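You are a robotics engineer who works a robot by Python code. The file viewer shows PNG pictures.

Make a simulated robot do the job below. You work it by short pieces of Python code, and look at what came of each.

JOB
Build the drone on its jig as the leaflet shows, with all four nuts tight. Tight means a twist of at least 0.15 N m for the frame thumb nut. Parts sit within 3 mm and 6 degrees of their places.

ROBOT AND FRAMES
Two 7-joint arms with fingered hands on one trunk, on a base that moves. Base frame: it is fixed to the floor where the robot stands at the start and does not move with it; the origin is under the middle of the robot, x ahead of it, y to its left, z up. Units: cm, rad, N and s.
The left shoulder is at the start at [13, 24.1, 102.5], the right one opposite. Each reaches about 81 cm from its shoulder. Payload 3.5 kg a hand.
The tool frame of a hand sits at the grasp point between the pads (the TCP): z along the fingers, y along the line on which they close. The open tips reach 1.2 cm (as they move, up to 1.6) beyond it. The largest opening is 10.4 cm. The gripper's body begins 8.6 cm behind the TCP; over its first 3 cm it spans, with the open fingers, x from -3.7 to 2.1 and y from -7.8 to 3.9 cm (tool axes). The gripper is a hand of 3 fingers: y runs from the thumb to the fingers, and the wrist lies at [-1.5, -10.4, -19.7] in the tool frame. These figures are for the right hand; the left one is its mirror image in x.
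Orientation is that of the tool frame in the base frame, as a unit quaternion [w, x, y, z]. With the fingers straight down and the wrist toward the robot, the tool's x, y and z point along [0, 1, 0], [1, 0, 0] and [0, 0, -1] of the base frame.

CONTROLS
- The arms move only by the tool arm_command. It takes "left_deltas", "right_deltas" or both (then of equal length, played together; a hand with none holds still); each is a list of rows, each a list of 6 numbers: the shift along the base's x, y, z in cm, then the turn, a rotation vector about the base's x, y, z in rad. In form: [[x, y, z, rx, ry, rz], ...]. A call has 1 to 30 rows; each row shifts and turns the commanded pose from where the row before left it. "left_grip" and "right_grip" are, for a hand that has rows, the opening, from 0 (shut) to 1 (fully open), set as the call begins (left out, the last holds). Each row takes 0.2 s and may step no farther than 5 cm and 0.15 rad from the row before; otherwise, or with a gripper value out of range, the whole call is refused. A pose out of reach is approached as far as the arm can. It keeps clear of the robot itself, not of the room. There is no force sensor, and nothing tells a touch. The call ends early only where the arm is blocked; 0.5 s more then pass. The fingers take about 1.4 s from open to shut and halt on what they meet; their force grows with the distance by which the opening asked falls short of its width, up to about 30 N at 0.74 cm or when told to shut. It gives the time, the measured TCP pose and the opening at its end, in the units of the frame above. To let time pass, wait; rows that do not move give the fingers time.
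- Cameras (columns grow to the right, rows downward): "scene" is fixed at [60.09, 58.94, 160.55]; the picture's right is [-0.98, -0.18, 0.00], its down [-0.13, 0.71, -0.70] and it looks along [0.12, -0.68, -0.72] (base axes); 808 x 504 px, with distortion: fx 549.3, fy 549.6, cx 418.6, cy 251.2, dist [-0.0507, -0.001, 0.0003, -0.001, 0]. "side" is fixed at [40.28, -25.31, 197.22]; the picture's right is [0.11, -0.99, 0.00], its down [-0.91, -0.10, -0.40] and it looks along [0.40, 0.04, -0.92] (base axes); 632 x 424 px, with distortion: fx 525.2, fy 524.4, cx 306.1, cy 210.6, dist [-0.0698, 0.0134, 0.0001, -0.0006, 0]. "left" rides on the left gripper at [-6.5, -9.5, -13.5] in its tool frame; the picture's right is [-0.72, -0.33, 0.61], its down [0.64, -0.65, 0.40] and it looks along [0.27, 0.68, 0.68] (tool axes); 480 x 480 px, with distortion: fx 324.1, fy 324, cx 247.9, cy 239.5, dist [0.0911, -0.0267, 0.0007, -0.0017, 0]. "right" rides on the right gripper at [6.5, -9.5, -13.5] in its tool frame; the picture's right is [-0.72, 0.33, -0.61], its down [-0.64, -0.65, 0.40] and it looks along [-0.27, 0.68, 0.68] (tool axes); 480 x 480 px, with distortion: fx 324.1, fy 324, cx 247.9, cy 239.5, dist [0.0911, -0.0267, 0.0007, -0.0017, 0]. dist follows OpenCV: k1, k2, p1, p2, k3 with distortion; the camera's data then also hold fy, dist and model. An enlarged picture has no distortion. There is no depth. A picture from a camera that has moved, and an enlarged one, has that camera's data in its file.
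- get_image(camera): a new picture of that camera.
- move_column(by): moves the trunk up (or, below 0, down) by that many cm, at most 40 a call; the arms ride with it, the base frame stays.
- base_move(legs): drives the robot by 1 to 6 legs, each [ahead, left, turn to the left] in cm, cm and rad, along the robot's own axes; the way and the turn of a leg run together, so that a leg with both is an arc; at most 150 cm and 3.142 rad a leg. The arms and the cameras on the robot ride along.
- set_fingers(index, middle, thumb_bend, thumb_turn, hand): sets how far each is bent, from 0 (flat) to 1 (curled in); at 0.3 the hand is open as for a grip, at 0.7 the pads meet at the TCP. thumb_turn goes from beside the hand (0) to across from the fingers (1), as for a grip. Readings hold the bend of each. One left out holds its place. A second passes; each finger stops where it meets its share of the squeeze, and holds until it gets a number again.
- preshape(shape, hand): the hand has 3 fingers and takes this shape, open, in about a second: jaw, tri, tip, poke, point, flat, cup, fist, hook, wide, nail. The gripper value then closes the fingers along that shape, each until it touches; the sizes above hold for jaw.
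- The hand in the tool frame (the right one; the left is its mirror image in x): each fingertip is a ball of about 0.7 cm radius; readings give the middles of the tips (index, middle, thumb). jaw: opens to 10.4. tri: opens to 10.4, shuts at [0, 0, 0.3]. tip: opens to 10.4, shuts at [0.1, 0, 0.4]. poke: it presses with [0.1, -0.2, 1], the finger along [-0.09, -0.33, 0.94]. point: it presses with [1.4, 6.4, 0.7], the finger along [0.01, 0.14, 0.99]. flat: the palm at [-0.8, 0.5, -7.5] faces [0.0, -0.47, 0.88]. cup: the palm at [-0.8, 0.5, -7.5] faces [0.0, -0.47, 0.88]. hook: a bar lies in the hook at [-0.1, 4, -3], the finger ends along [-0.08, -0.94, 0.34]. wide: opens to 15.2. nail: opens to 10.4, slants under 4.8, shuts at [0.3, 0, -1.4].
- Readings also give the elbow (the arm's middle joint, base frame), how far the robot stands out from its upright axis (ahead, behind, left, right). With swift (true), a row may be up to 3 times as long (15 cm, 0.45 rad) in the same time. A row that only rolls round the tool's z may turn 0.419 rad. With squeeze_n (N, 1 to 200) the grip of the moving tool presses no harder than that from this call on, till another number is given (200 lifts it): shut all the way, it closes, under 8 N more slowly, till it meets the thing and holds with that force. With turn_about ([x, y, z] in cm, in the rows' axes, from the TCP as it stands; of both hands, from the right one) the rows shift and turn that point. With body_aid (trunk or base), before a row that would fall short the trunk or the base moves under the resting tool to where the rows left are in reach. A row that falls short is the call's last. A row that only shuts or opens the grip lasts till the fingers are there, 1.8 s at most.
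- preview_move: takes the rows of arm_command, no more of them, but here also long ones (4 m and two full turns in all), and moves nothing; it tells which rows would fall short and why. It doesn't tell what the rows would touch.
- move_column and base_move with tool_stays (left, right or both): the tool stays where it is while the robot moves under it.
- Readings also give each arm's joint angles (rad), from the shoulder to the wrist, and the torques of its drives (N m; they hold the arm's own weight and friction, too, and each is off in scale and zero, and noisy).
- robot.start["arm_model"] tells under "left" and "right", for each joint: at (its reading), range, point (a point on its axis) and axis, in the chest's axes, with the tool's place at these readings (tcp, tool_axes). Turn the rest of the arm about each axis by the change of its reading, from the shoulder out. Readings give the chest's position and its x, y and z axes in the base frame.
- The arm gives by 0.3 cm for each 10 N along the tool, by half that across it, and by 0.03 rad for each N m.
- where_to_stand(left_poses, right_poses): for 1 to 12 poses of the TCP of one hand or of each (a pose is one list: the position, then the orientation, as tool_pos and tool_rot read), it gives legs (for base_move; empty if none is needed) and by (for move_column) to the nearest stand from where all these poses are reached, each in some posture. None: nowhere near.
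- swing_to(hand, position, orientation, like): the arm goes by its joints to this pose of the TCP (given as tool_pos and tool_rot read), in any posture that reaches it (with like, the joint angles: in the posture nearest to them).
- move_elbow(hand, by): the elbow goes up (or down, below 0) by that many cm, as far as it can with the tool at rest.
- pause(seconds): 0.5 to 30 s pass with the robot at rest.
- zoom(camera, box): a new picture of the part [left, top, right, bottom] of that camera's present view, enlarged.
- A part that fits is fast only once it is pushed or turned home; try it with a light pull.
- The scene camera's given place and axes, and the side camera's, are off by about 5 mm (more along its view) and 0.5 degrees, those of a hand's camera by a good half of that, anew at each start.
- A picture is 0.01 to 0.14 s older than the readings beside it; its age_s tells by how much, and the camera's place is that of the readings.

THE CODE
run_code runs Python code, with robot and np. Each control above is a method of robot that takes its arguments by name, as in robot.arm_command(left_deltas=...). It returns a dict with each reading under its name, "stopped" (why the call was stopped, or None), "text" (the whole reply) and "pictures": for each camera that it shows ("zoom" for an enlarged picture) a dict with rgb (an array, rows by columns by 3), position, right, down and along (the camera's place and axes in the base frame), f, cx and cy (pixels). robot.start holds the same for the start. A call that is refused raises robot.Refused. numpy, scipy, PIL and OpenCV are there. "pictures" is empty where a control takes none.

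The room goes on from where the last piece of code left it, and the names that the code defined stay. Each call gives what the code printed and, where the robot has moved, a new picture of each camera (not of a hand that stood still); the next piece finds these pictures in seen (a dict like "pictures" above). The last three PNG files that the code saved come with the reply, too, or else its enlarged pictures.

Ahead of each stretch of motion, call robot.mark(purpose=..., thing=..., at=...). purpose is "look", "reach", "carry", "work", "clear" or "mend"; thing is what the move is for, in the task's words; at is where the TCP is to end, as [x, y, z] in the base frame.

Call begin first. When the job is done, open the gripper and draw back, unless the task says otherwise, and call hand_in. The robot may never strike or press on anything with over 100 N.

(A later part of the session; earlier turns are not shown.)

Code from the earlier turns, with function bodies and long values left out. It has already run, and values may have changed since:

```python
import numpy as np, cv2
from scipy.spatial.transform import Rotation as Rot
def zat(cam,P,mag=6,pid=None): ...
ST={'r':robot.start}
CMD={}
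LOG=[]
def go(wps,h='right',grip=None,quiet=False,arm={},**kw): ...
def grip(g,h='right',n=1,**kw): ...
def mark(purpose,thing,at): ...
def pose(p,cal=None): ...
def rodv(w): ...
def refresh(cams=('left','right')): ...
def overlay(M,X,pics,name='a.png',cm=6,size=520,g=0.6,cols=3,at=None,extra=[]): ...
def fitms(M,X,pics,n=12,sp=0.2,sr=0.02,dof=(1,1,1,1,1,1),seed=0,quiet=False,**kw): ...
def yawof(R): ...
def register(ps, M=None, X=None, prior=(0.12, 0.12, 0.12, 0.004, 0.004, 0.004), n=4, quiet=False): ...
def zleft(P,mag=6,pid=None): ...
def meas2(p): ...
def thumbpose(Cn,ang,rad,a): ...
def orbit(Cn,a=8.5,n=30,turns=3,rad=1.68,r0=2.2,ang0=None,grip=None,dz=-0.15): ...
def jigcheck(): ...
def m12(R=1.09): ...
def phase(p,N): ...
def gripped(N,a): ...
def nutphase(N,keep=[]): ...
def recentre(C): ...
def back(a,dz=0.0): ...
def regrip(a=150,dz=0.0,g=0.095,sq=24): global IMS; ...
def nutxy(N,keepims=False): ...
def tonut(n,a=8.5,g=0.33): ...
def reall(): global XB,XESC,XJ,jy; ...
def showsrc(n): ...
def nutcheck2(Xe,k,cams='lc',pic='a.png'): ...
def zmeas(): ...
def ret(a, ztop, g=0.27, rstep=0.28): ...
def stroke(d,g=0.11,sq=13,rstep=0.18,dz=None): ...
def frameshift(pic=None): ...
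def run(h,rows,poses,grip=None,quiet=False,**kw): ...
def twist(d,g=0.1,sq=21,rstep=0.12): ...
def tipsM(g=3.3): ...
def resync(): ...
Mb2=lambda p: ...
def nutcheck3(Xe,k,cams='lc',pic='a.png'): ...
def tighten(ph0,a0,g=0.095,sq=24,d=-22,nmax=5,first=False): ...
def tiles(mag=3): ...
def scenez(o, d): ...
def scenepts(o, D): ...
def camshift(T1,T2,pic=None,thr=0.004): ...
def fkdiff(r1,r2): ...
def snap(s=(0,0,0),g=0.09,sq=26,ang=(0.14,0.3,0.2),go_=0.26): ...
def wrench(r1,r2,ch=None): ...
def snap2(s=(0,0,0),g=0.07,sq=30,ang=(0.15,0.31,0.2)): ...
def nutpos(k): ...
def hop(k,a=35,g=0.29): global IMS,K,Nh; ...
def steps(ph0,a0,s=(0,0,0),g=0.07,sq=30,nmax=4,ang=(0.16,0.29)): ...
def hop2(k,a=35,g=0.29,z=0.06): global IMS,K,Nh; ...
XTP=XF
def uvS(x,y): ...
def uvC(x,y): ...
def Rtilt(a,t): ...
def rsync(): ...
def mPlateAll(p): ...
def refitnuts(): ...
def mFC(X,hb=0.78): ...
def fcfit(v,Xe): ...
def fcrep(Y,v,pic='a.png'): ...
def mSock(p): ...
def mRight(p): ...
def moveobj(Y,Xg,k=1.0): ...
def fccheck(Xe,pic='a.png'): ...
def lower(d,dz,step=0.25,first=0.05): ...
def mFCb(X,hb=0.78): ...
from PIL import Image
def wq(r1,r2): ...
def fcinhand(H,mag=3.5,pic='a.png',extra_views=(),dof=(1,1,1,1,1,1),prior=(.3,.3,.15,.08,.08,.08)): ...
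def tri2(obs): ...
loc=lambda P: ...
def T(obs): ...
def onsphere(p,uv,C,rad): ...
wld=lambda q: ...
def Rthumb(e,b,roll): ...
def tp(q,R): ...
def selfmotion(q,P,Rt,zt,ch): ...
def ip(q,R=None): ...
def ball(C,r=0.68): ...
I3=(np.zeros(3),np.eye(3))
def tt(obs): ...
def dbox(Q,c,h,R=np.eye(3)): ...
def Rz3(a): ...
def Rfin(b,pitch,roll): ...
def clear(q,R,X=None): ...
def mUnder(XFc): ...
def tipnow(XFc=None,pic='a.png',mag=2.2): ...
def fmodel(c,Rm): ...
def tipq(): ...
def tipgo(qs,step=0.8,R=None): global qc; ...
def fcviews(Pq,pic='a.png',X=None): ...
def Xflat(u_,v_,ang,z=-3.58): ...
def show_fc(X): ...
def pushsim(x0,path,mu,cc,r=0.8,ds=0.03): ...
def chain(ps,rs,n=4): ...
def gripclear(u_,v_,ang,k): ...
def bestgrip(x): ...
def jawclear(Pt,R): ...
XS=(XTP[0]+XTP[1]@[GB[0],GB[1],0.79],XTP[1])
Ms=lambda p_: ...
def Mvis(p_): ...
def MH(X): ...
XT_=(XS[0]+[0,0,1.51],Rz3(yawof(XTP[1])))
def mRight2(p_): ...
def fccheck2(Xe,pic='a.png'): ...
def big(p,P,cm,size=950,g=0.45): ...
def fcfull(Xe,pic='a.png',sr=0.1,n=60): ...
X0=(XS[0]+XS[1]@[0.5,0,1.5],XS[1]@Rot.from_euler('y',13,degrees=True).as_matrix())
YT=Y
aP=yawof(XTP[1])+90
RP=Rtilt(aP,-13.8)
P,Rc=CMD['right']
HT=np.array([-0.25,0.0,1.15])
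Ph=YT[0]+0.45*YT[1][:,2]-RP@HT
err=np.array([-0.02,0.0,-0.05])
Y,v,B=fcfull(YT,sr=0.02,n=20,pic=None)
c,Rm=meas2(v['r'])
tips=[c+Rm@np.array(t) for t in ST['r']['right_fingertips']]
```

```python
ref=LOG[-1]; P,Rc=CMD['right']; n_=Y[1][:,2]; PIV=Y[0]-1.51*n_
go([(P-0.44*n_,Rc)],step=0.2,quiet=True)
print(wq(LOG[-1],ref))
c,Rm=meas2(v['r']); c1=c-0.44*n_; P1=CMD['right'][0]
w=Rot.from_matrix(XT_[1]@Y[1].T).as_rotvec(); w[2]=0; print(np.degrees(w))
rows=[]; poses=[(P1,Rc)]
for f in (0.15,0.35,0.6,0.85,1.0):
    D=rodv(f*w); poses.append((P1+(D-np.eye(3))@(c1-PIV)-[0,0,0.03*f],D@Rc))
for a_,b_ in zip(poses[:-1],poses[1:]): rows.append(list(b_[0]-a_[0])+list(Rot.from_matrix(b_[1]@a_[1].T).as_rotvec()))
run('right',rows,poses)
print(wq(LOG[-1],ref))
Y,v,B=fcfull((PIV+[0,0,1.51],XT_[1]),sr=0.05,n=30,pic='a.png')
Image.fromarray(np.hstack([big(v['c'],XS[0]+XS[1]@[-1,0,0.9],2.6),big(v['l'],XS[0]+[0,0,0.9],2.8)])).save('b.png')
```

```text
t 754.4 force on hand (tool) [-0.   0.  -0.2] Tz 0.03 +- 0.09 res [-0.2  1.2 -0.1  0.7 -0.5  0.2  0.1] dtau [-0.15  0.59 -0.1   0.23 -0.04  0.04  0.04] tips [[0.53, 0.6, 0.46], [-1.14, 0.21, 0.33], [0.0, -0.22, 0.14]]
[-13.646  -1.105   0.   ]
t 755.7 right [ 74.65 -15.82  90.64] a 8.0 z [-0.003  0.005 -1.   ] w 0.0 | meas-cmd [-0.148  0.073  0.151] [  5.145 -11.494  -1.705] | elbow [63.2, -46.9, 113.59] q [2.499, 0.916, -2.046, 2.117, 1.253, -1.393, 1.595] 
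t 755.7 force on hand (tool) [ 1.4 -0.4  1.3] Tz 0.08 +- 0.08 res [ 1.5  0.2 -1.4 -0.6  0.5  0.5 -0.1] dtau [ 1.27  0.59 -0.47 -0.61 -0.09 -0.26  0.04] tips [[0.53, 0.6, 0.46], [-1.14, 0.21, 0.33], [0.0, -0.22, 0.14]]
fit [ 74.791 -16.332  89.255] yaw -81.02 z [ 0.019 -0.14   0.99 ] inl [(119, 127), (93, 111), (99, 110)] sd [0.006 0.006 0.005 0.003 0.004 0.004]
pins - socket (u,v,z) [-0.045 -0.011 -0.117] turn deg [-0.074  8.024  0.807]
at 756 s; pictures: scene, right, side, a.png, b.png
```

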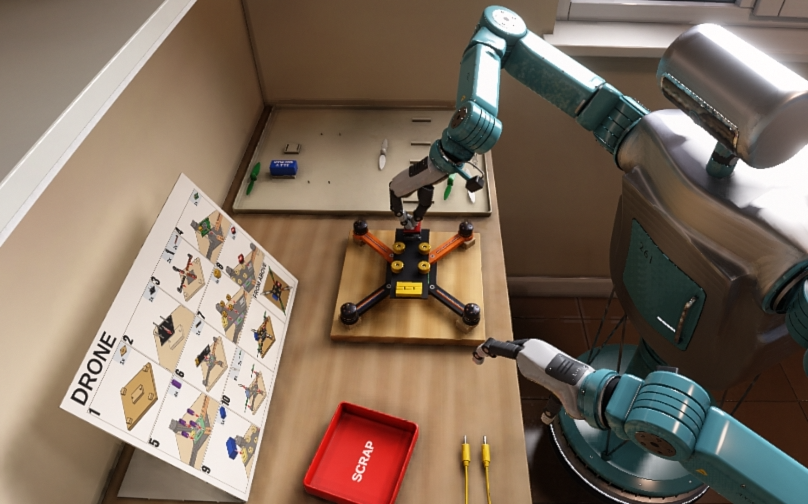

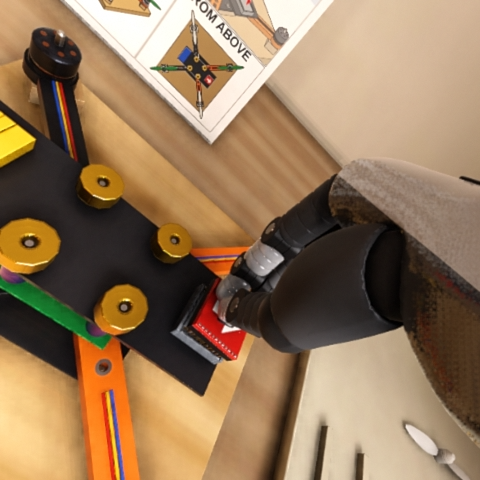

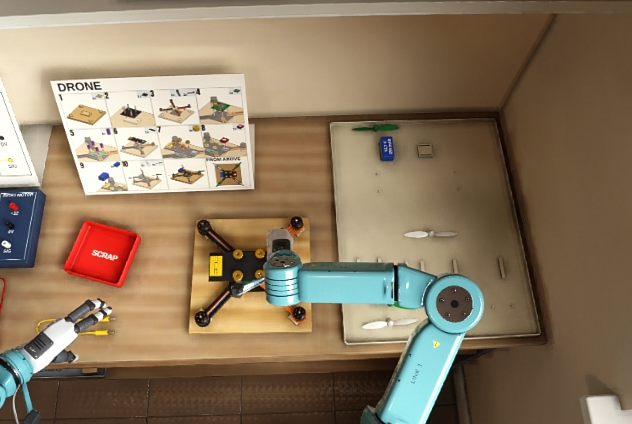

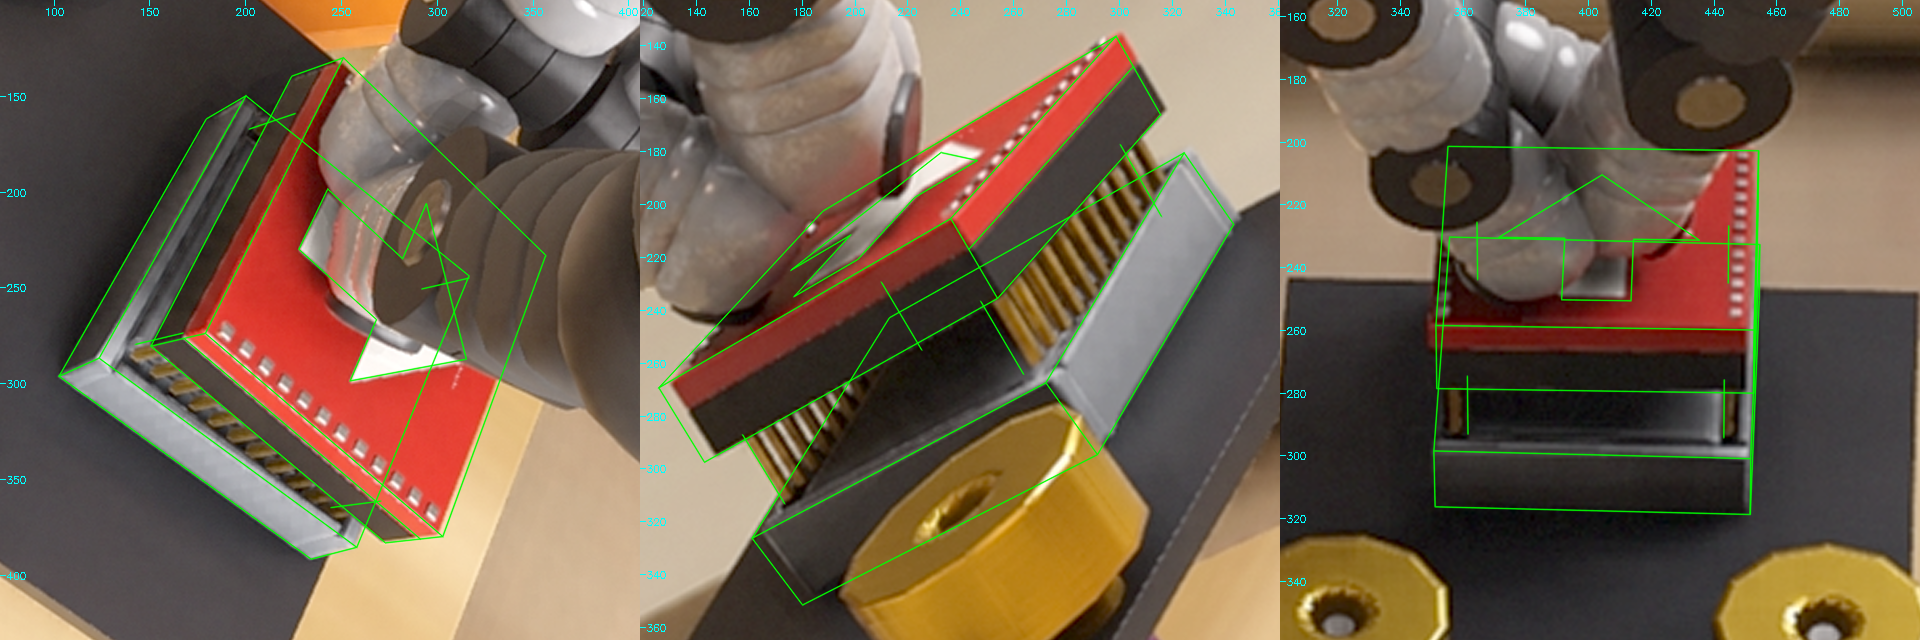

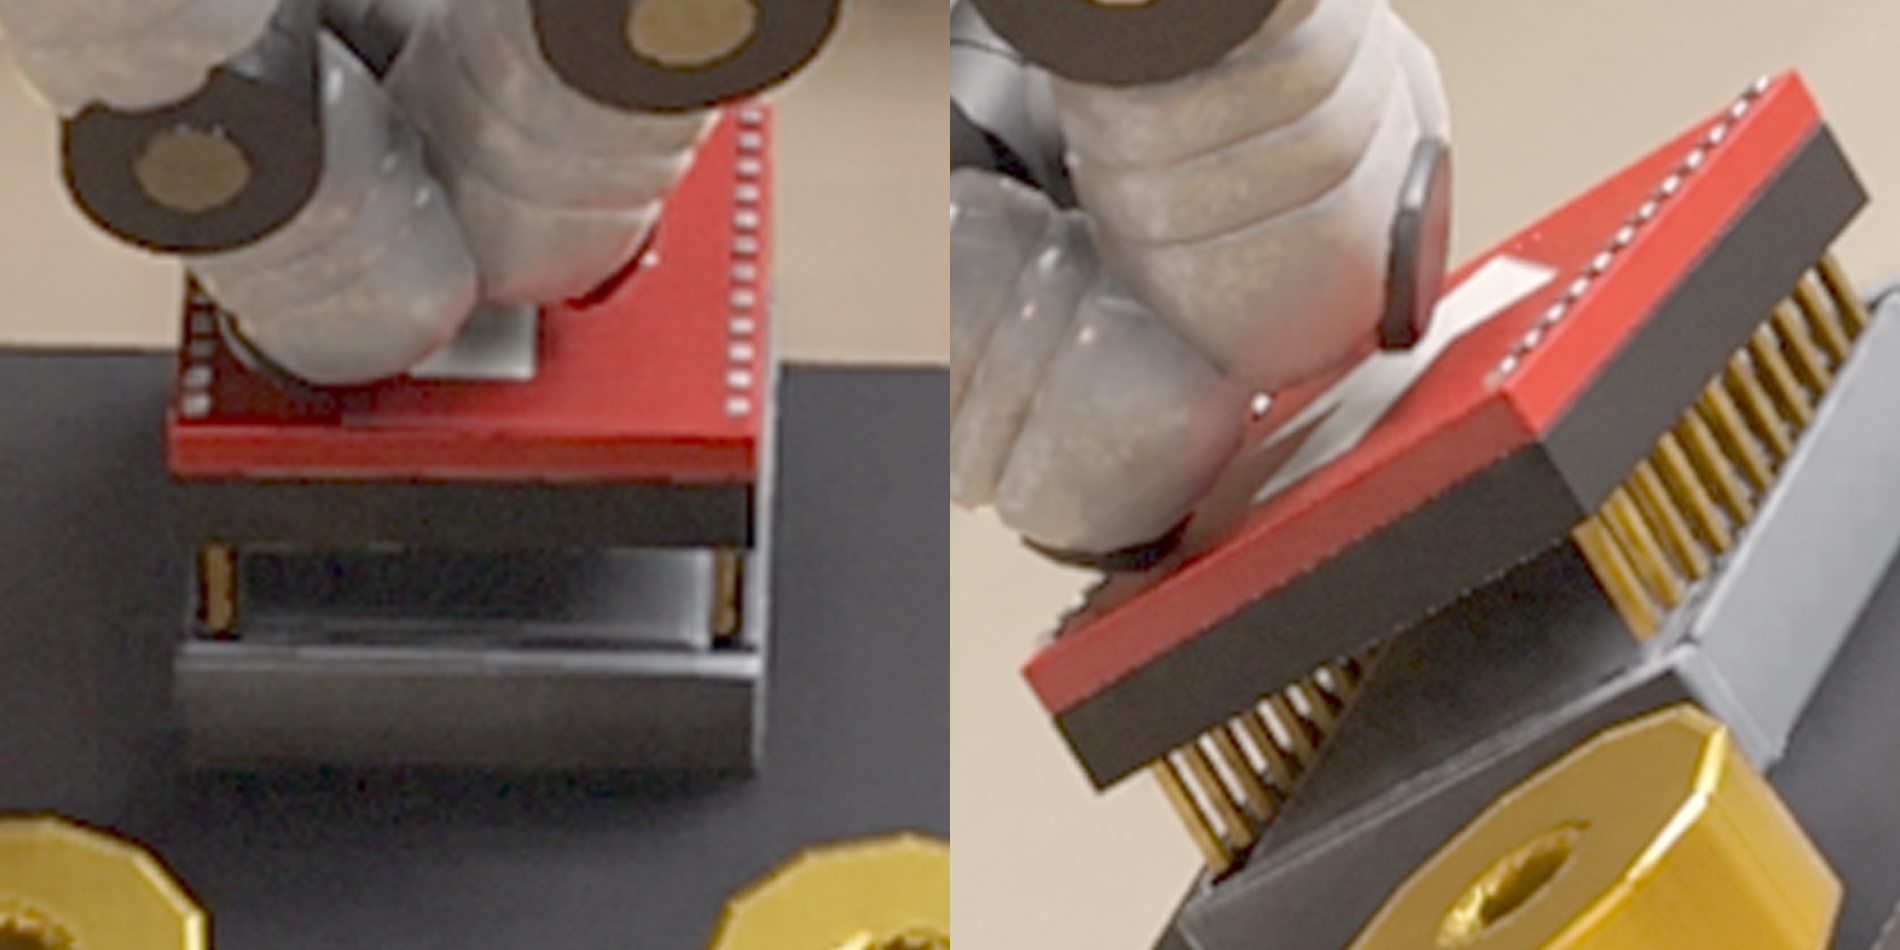

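```python
def toolreg(p_):
    # tool pose as seen against the drone (registered right picture)
    c,Rm=meas2(p_); o,Rr=pose(p_); q=dict(p_); q.pop('_R',None); q.pop('_o',None); o0,R0=pose(q); D=Rr@R0.T
    return o+D@(c-o0),D@Rm
c,Rm=meas2(v['r']); print(c); 
try:
    c2,R2=toolreg(v['r']); print(c2)
except Exception as e: print(e); c2,R2=c,Rm
print([(XS[1].T@(c2+R2@np.array(t)-XS[0])).round(2) for t in ST['r']['right_fingertips']])
print([(XS[1].T@(c+Rm@np.array(t)-XS[0])).round(2) for t in ST['r']['right_fingertips']])
tips=[c2+R2@np.array(t) for t in ST['r']['right_fingertips']]
overlay(mFCb(Y),Y,list(v.values()),name='a.png',cm=2.6,size=640,extra=[(ball(t),I3) for t in tips])
```

```text
[ 74.662 -16.042  90.54 ]
[ 74.784 -15.851  90.542]
[array([-0.83,  0.67,  2.2 ]), array([0.83, 0.26, 2.35]), array([-0.31, -0.16,  2.52])]
[array([-0.67,  0.51,  2.2 ]), array([1.  , 0.11, 2.33]), array([-0.14, -0.31,  2.52])]
at 756 s; pictures: a.png
```

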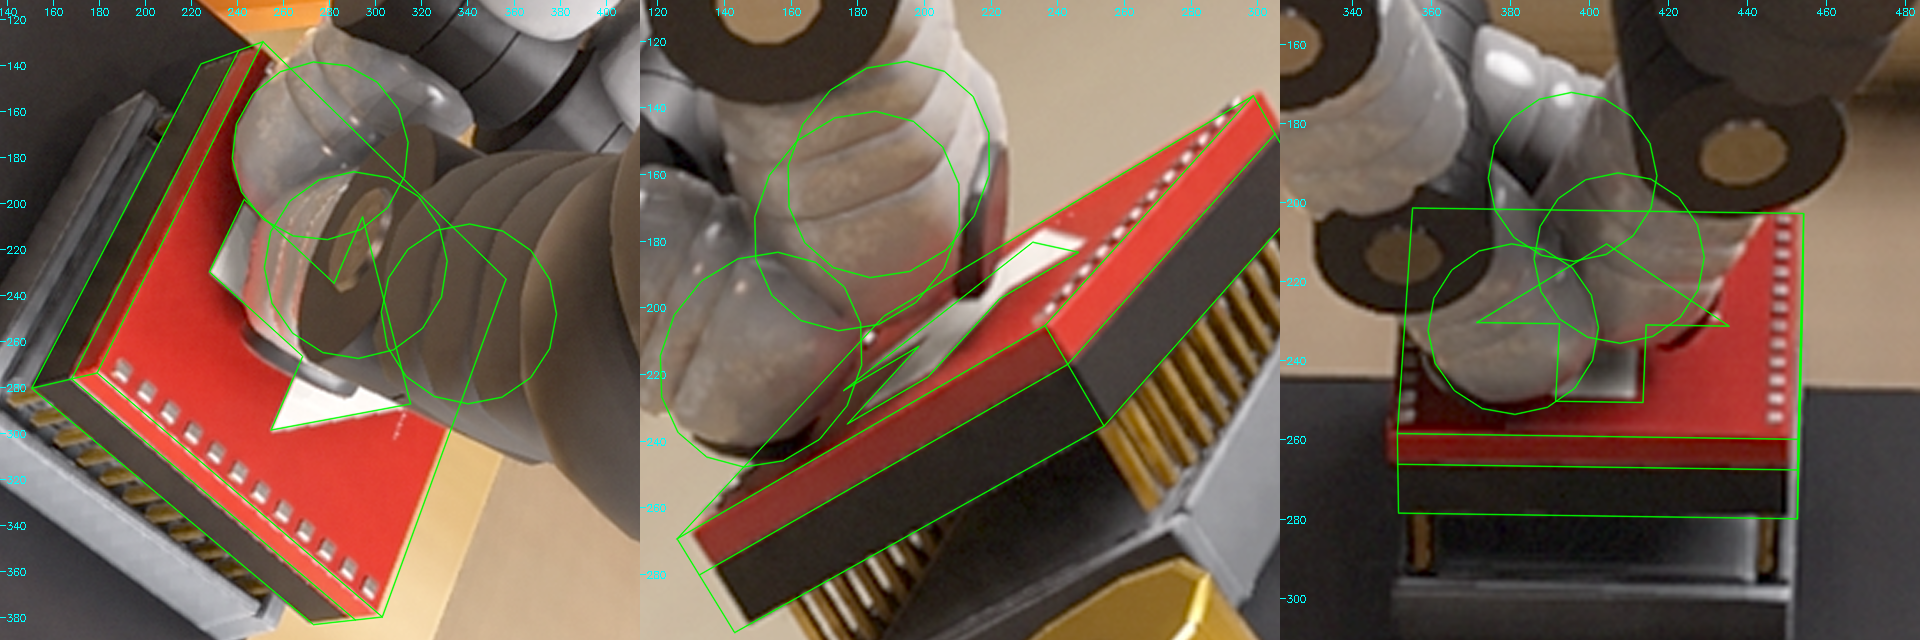

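```python
P,Rc=CMD['right']; ref=LOG[-1]; Bm=XS[1]
go([(P+Bm@[0.04,-0.05,0.12],Rc),(P+Bm@[0.14,-0.38,0.10],Rc),(P+Bm@[-0.02,-0.40,-0.2],Rc),(P+Bm@[-0.02,-0.40,-0.5],Rc)],step=0.25,blend=0.05)
print(wq(LOG[-1],ref))
Y,v,B=fcfull((XS[0]+[0,0,1.25],XT_[1]),sr=0.04,n=30,pic='a.png')
Image.fromarray(np.hstack([big(v['c'],XS[0]+XS[1]@[-1,0,0.9],2.6),big(v['l'],XS[0]+[0,0,0.9],2.8)])).save('b.png')
```

```text
t 757.3 right [ 74.23 -16.09  90.42] a 8.0 z [ 0.002  0.009 -1.   ] w 0.0 | meas-cmd [-0.171 -0.161  0.432] [  8.365 -16.941  -1.729] | elbow [63.2, -47.15, 113.57] q [2.494, 0.922, -2.046, 2.138, 1.237, -1.396, 1.616] 
t 757.3 force on hand (tool) [-1.2  1.8 -6.7] Tz -0.01 +- 0.08 res [-1.2 -0.2  1.   0.6 -0.5 -0.4  0.1] dtau [-3.57 -0.54 -1.54  1.59  0.92  0.19 -0.05] tips [[0.53, 0.6, 0.46], [-1.14, 0.21, 0.33], [0.0, -0.22, 0.14]]
fit [ 74.753 -16.07   89.221] yaw -80.91 z [-0.034  0.009  0.999] inl [(97, 108), (89, 107), (84, 103)] sd [0.006 0.007 0.007 0.004 0.005 0.004]
pins - socket (u,v,z) [-0.076  0.036 -0.164] turn deg [ 1.686 -0.884  0.957]
at 757 s; pictures: scene, right, side, a.png, b.png
```

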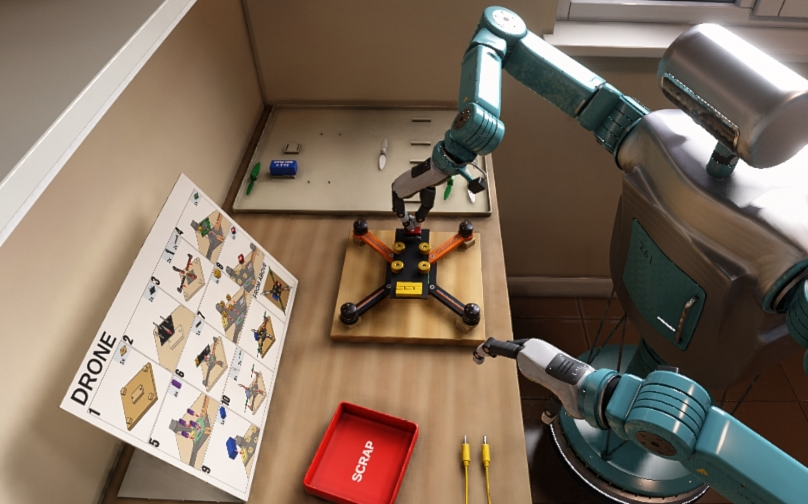

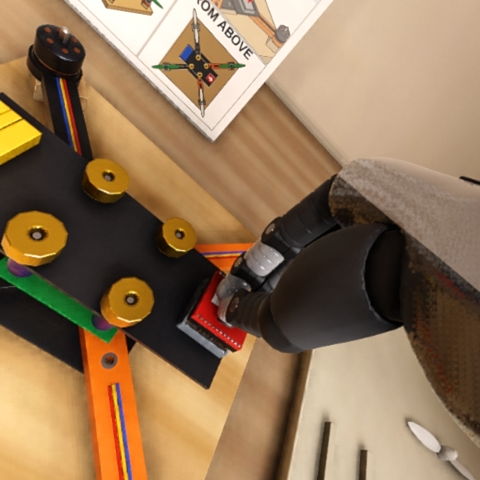

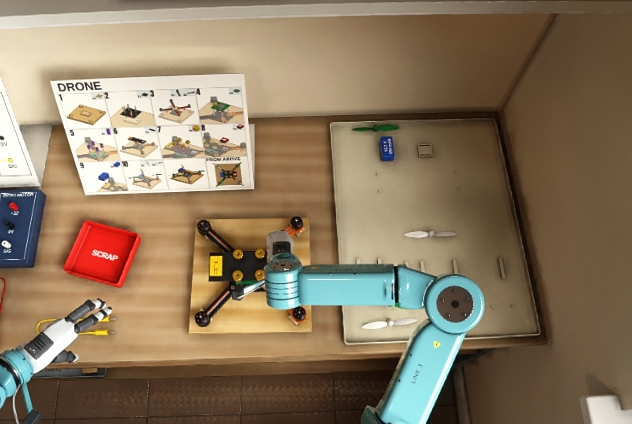

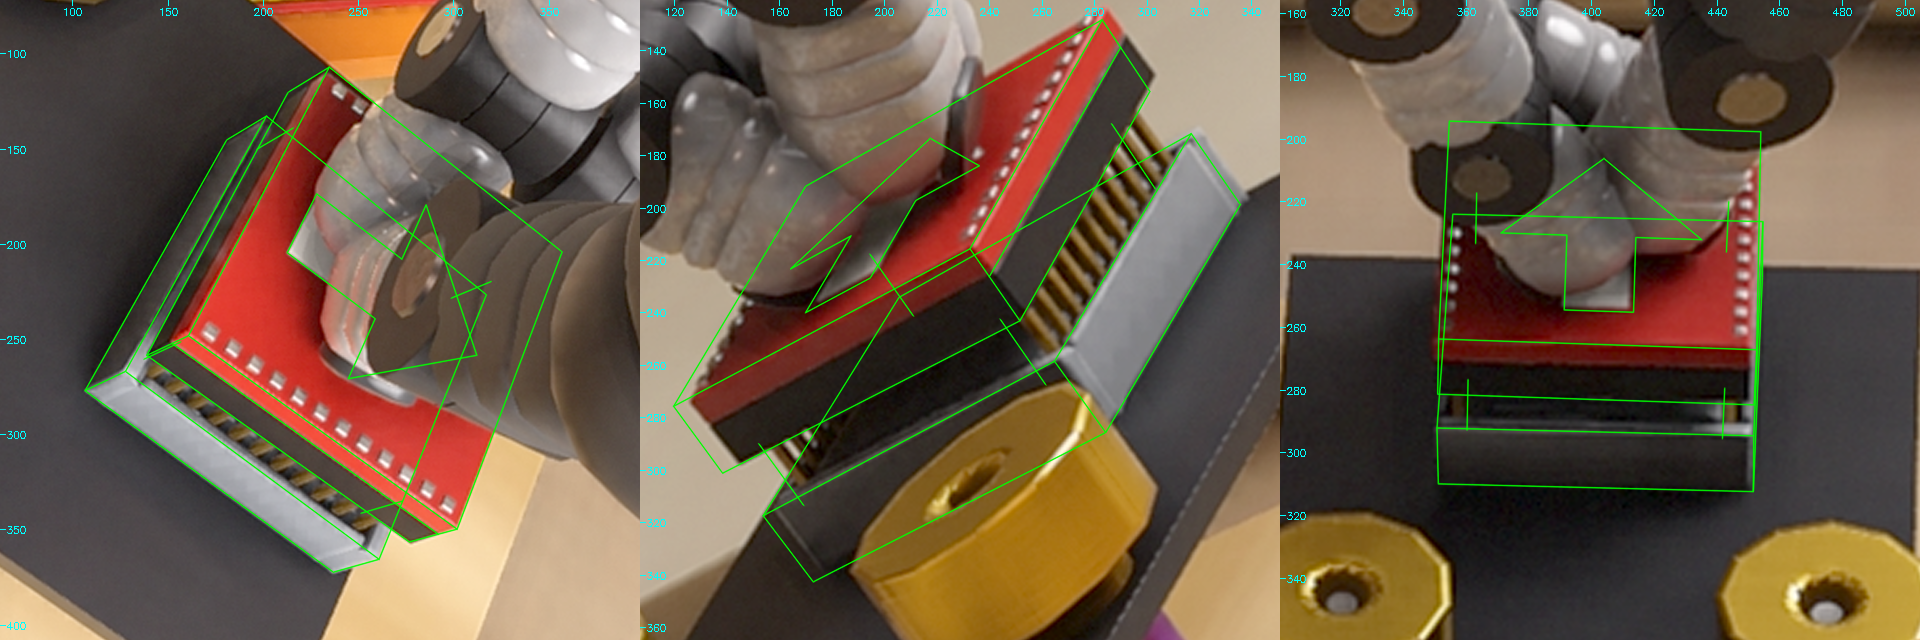

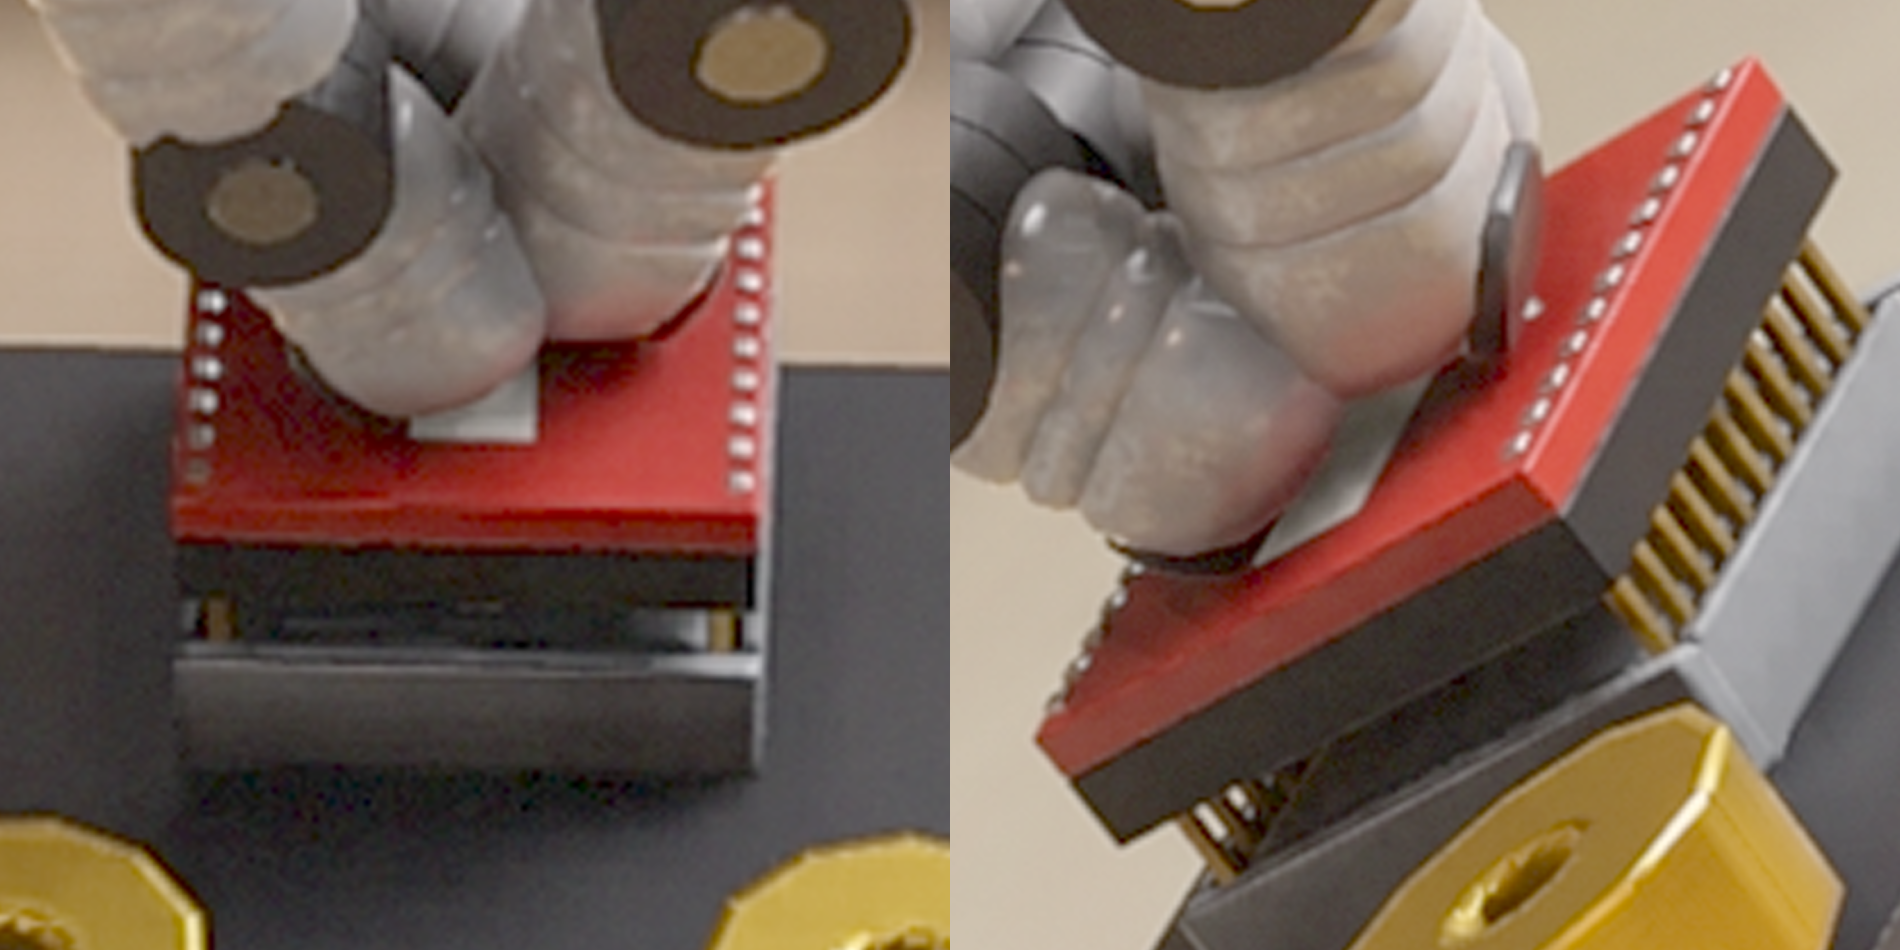

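```python
P,Rc=CMD['right']
go([(P+[0,0,-0.35],Rc)],step=0.15)
print(wq(LOG[-1],ref))
Y,v,B=fcfull((XS[0]+[0,0,1.1],XT_[1]),sr=0.03,n=40,pic=None)
Image.fromarray(np.hstack([big(v['c'],XS[0]+XS[1]@[-1,0,0.9],2.6),big(v['l'],XS[0]+[0,0,0.9],2.8)])).save('b.png')
```

```text
t 758.6 right [ 74.24 -15.95  90.17] a 8.0 z [ 0.005  0.009 -1.   ] w 0.0 | meas-cmd [-0.161 -0.021  0.532] [  8.567 -19.761  -0.419] | elbow [63.47, -46.73, 113.43] q [2.487, 0.92, -2.046, 2.142, 1.227, -1.396, 1.621] 
t 758.6 force on hand (tool) [ -2.    1.7 -10.1] Tz 0.01 +- 0.08 res [-1.1  0.8  0.8  1.1 -0.7 -0.2  0.2] dtau [-4.9  -0.23 -2.53  2.12  1.23  0.38 -0.02] tips [[0.53, 0.6, 0.46], [-1.09, 0.11, 0.28], [0.0, -0.22, 0.14]]
fit [ 74.741 -16.061  89.032] yaw -81.36 z [-0.038  0.035  0.999] inl [(92, 113), (89, 113), (86, 101)] sd [0.006 0.006 0.007 0.004 0.005 0.004]
pins - socket (u,v,z) [-0.047  0.025 -0.353] turn deg [ 1.695 -2.393  0.533]
at 759 s; pictures: scene, side, b.png
```

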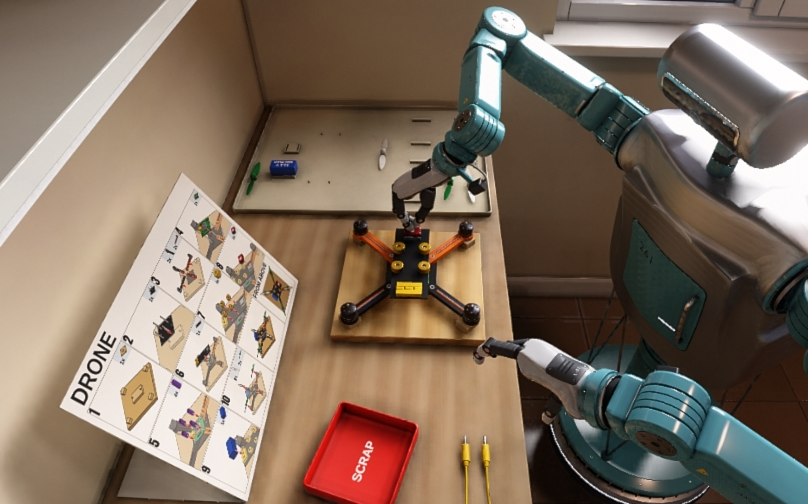

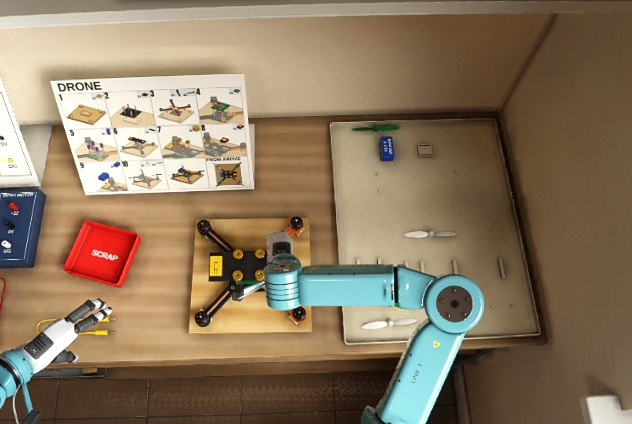

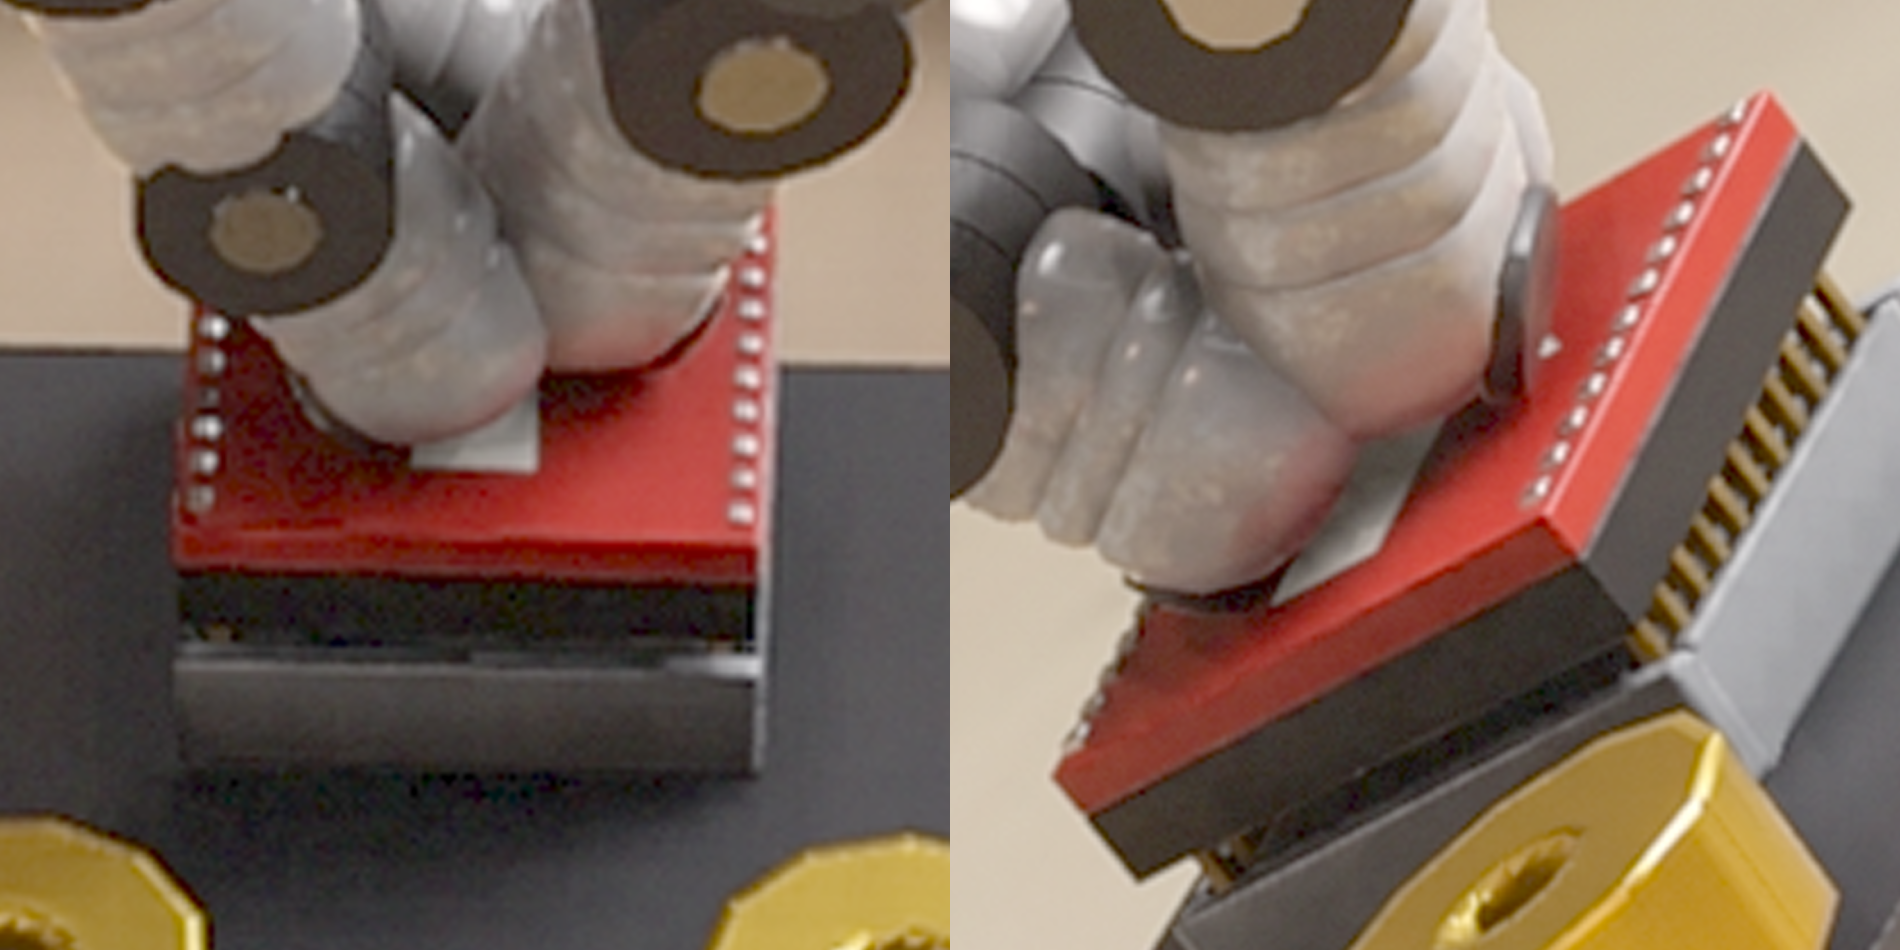

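```python
P,Rc=CMD['right']
go([(P+Bm@[0.08,0.07,-0.68],Rc)],step=0.17)
print(wq(LOG[-1],ref))
Y,v,B=fcfull((XS[0]+[0,0,0.8],XT_[1]),sr=0.02,n=40,pic=None)
Image.fromarray(np.hstack([big(v['c'],XS[0]+XS[1]@[-1,0,0.5],2.6),big(v['l'],XS[0]+[0,0,0.5],2.8)])).save('b.png')
```

```text
t 760.1 right [ 74.38 -15.92  89.85] a 8.0 z [ 0.005  0.009 -1.   ] w 0.0 | meas-cmd [-0.103  0.077  0.892] [  8.567 -19.761  -0.419] | elbow [63.14, -46.89, 113.67] q [2.477, 0.923, -2.047, 2.14, 1.216, -1.389, 1.625] 
t 760.1 force on hand (tool) [ -3.1  -1.  -16. ] Tz -0.06 +- 0.08 res [-1.4  1.6  1.2  1.  -0.6 -0.   0.1] dtau [-7.19  0.15 -3.96  2.02  1.3   0.62 -0.05] tips [[0.59, 0.48, 0.37], [-1.09, 0.11, 0.28], [0.0, -0.22, 0.14]]
fit [ 74.753 -16.109  88.719] yaw -81.34 z [-0.034  0.019  0.999] inl [(90, 114), (100, 120), (96, 105)] sd [0.006 0.006 0.007 0.004 0.005 0.004]
pins - socket (u,v,z) [-0.023  0.027 -0.667] turn deg [ 1.622 -1.411  0.54 ]
at 760 s; pictures: scene, right, side, b.png
```

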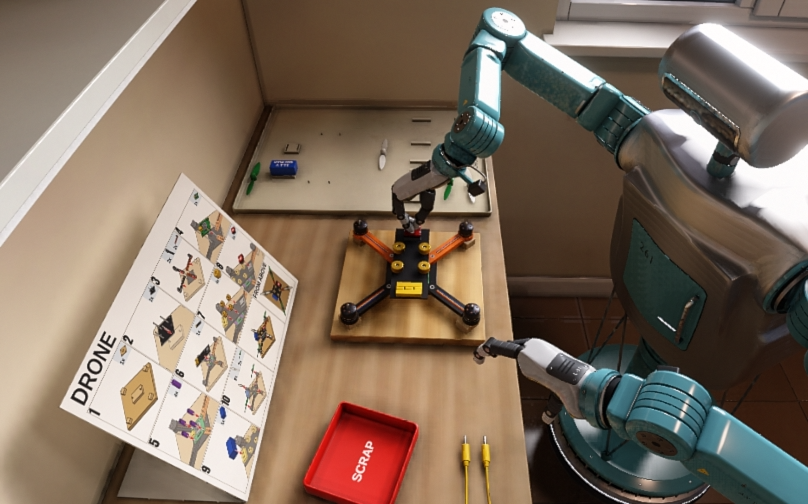

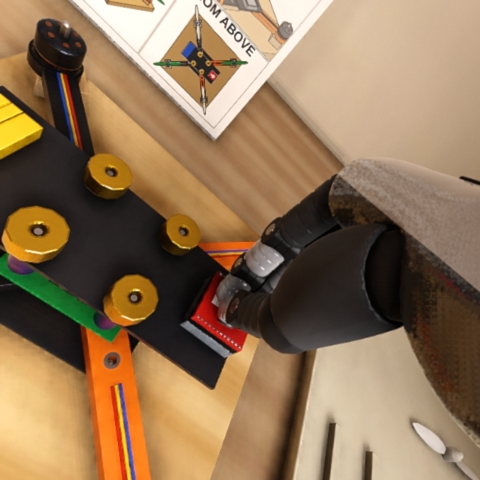

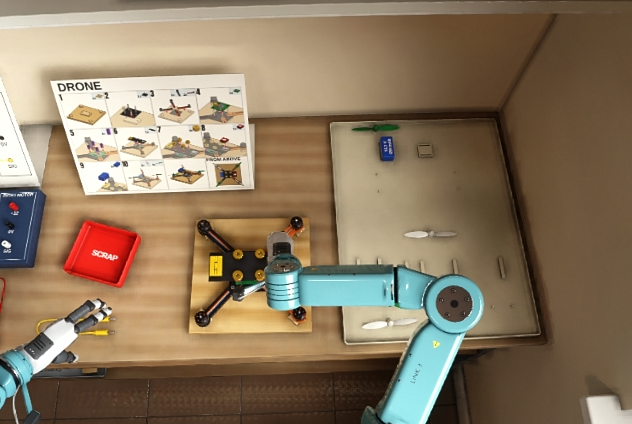

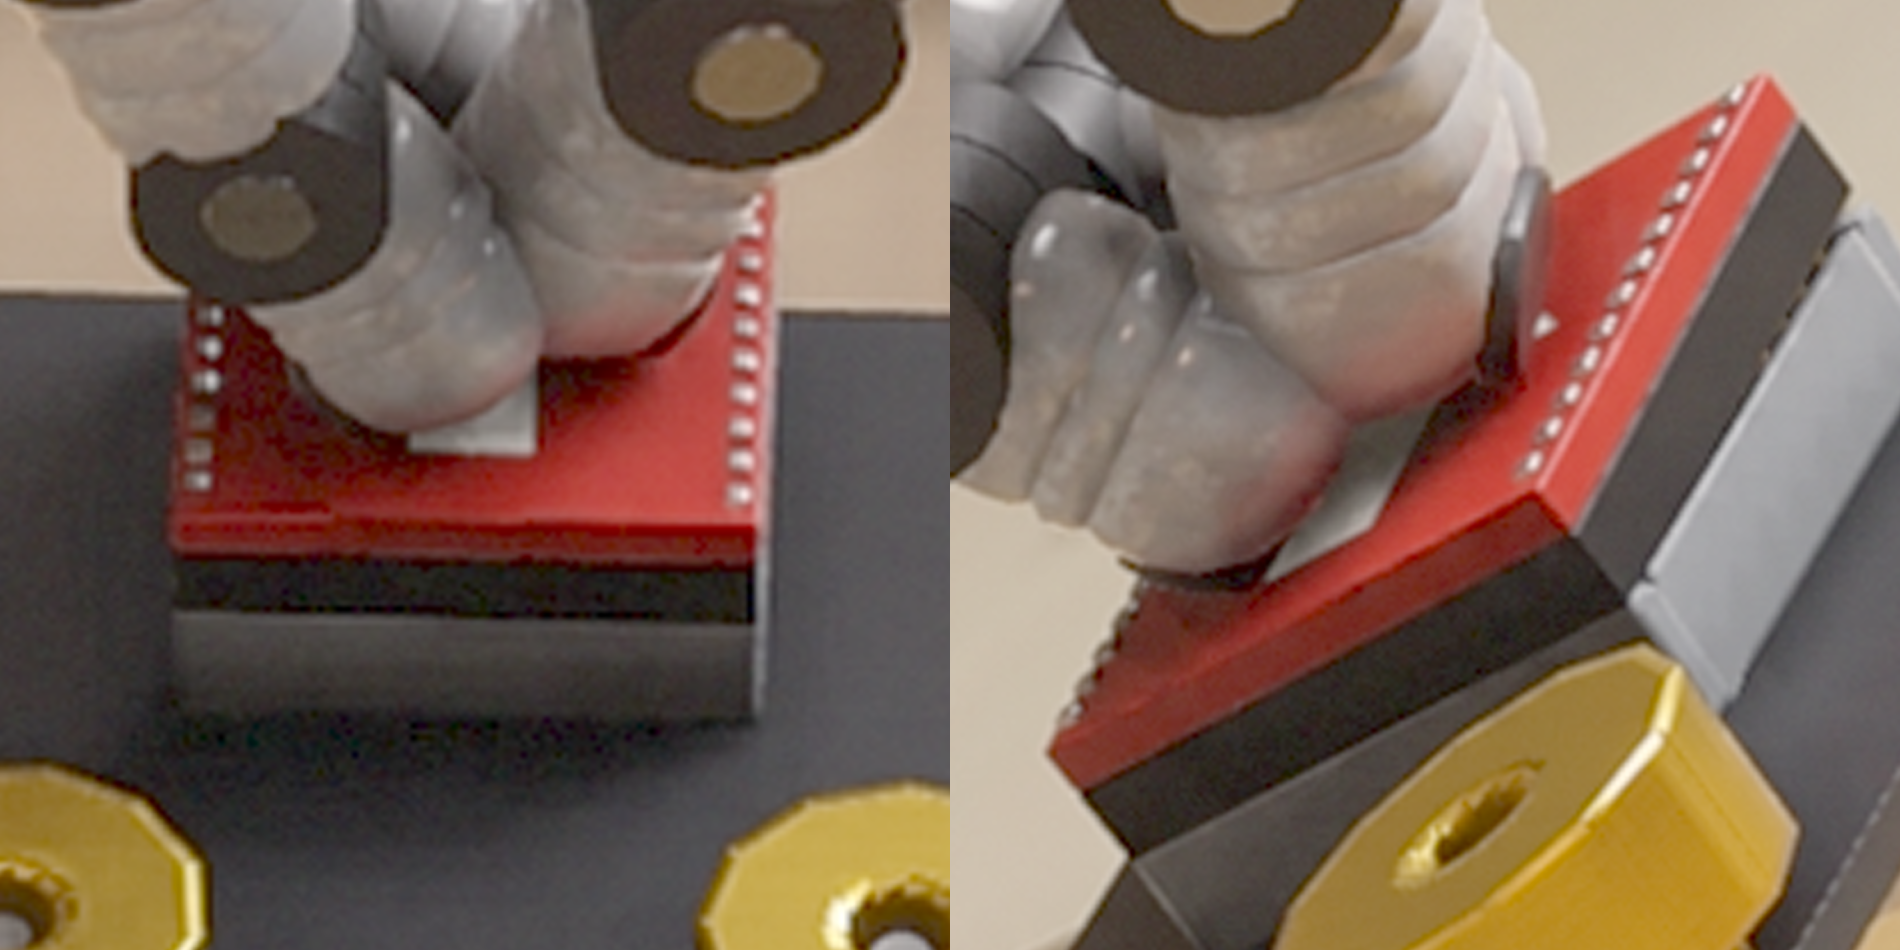

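```python
P,Rc=CMD['right']; D=rodv(Bm@np.radians([-0.5,3.0,0])); ctc=np.array([0,0,1.1])
go([(P+(D-np.eye(3))@ctc+Bm@[0.05,0,-0.2],D@Rc)],step=0.1,rstep=0.02)
print(wq(LOG[-1],ref))
Y,v,B=fcfull((XS[0]+[0,0,0.8],XT_[1]),sr=0.02,n=30,pic=None)
Image.fromarray(np.hstack([big(v['c'],XS[0]+XS[1]@[-1,0,0.5],2.6),big(v['l'],XS[0]+[0,0,0.5],2.8)])).save('b.png')
```

```text
t 761.4 right [ 74.32 -15.94  89.86] a 8.0 z [-0.01   0.056 -0.998] w 0.0 | meas-cmd [-0.188  0.162  1.103] [  5.134 -21.087  -2.809] | elbow [63.21, -47.75, 112.57] q [2.47, 0.962, -2.039, 2.149, 1.213, -1.356, 1.623] 
t 761.4 force on hand (tool) [ -2.6  -0.9 -18.1] Tz -0.01 +- 0.08 res [-1.8  1.1  1.5  0.8 -0.6 -0.2  0.1] dtau [-8.22 -0.19 -4.63  2.24  1.54  0.42 -0.06] tips [[0.55, 0.47, 0.27], [-1.09, 0.11, 0.28], [-0.02, -0.3, 0.22]]
fit [ 74.752 -16.137  88.675] yaw -81.76 z [-0.015 -0.009  1.   ] inl [(100, 121), (91, 112), (98, 107)] sd [0.006 0.006 0.006 0.004 0.004 0.004]
pins - socket (u,v,z) [-0.04   0.    -0.712] turn deg [0.787 0.293 0.094]
at 761 s; pictures: scene, side, b.png
```

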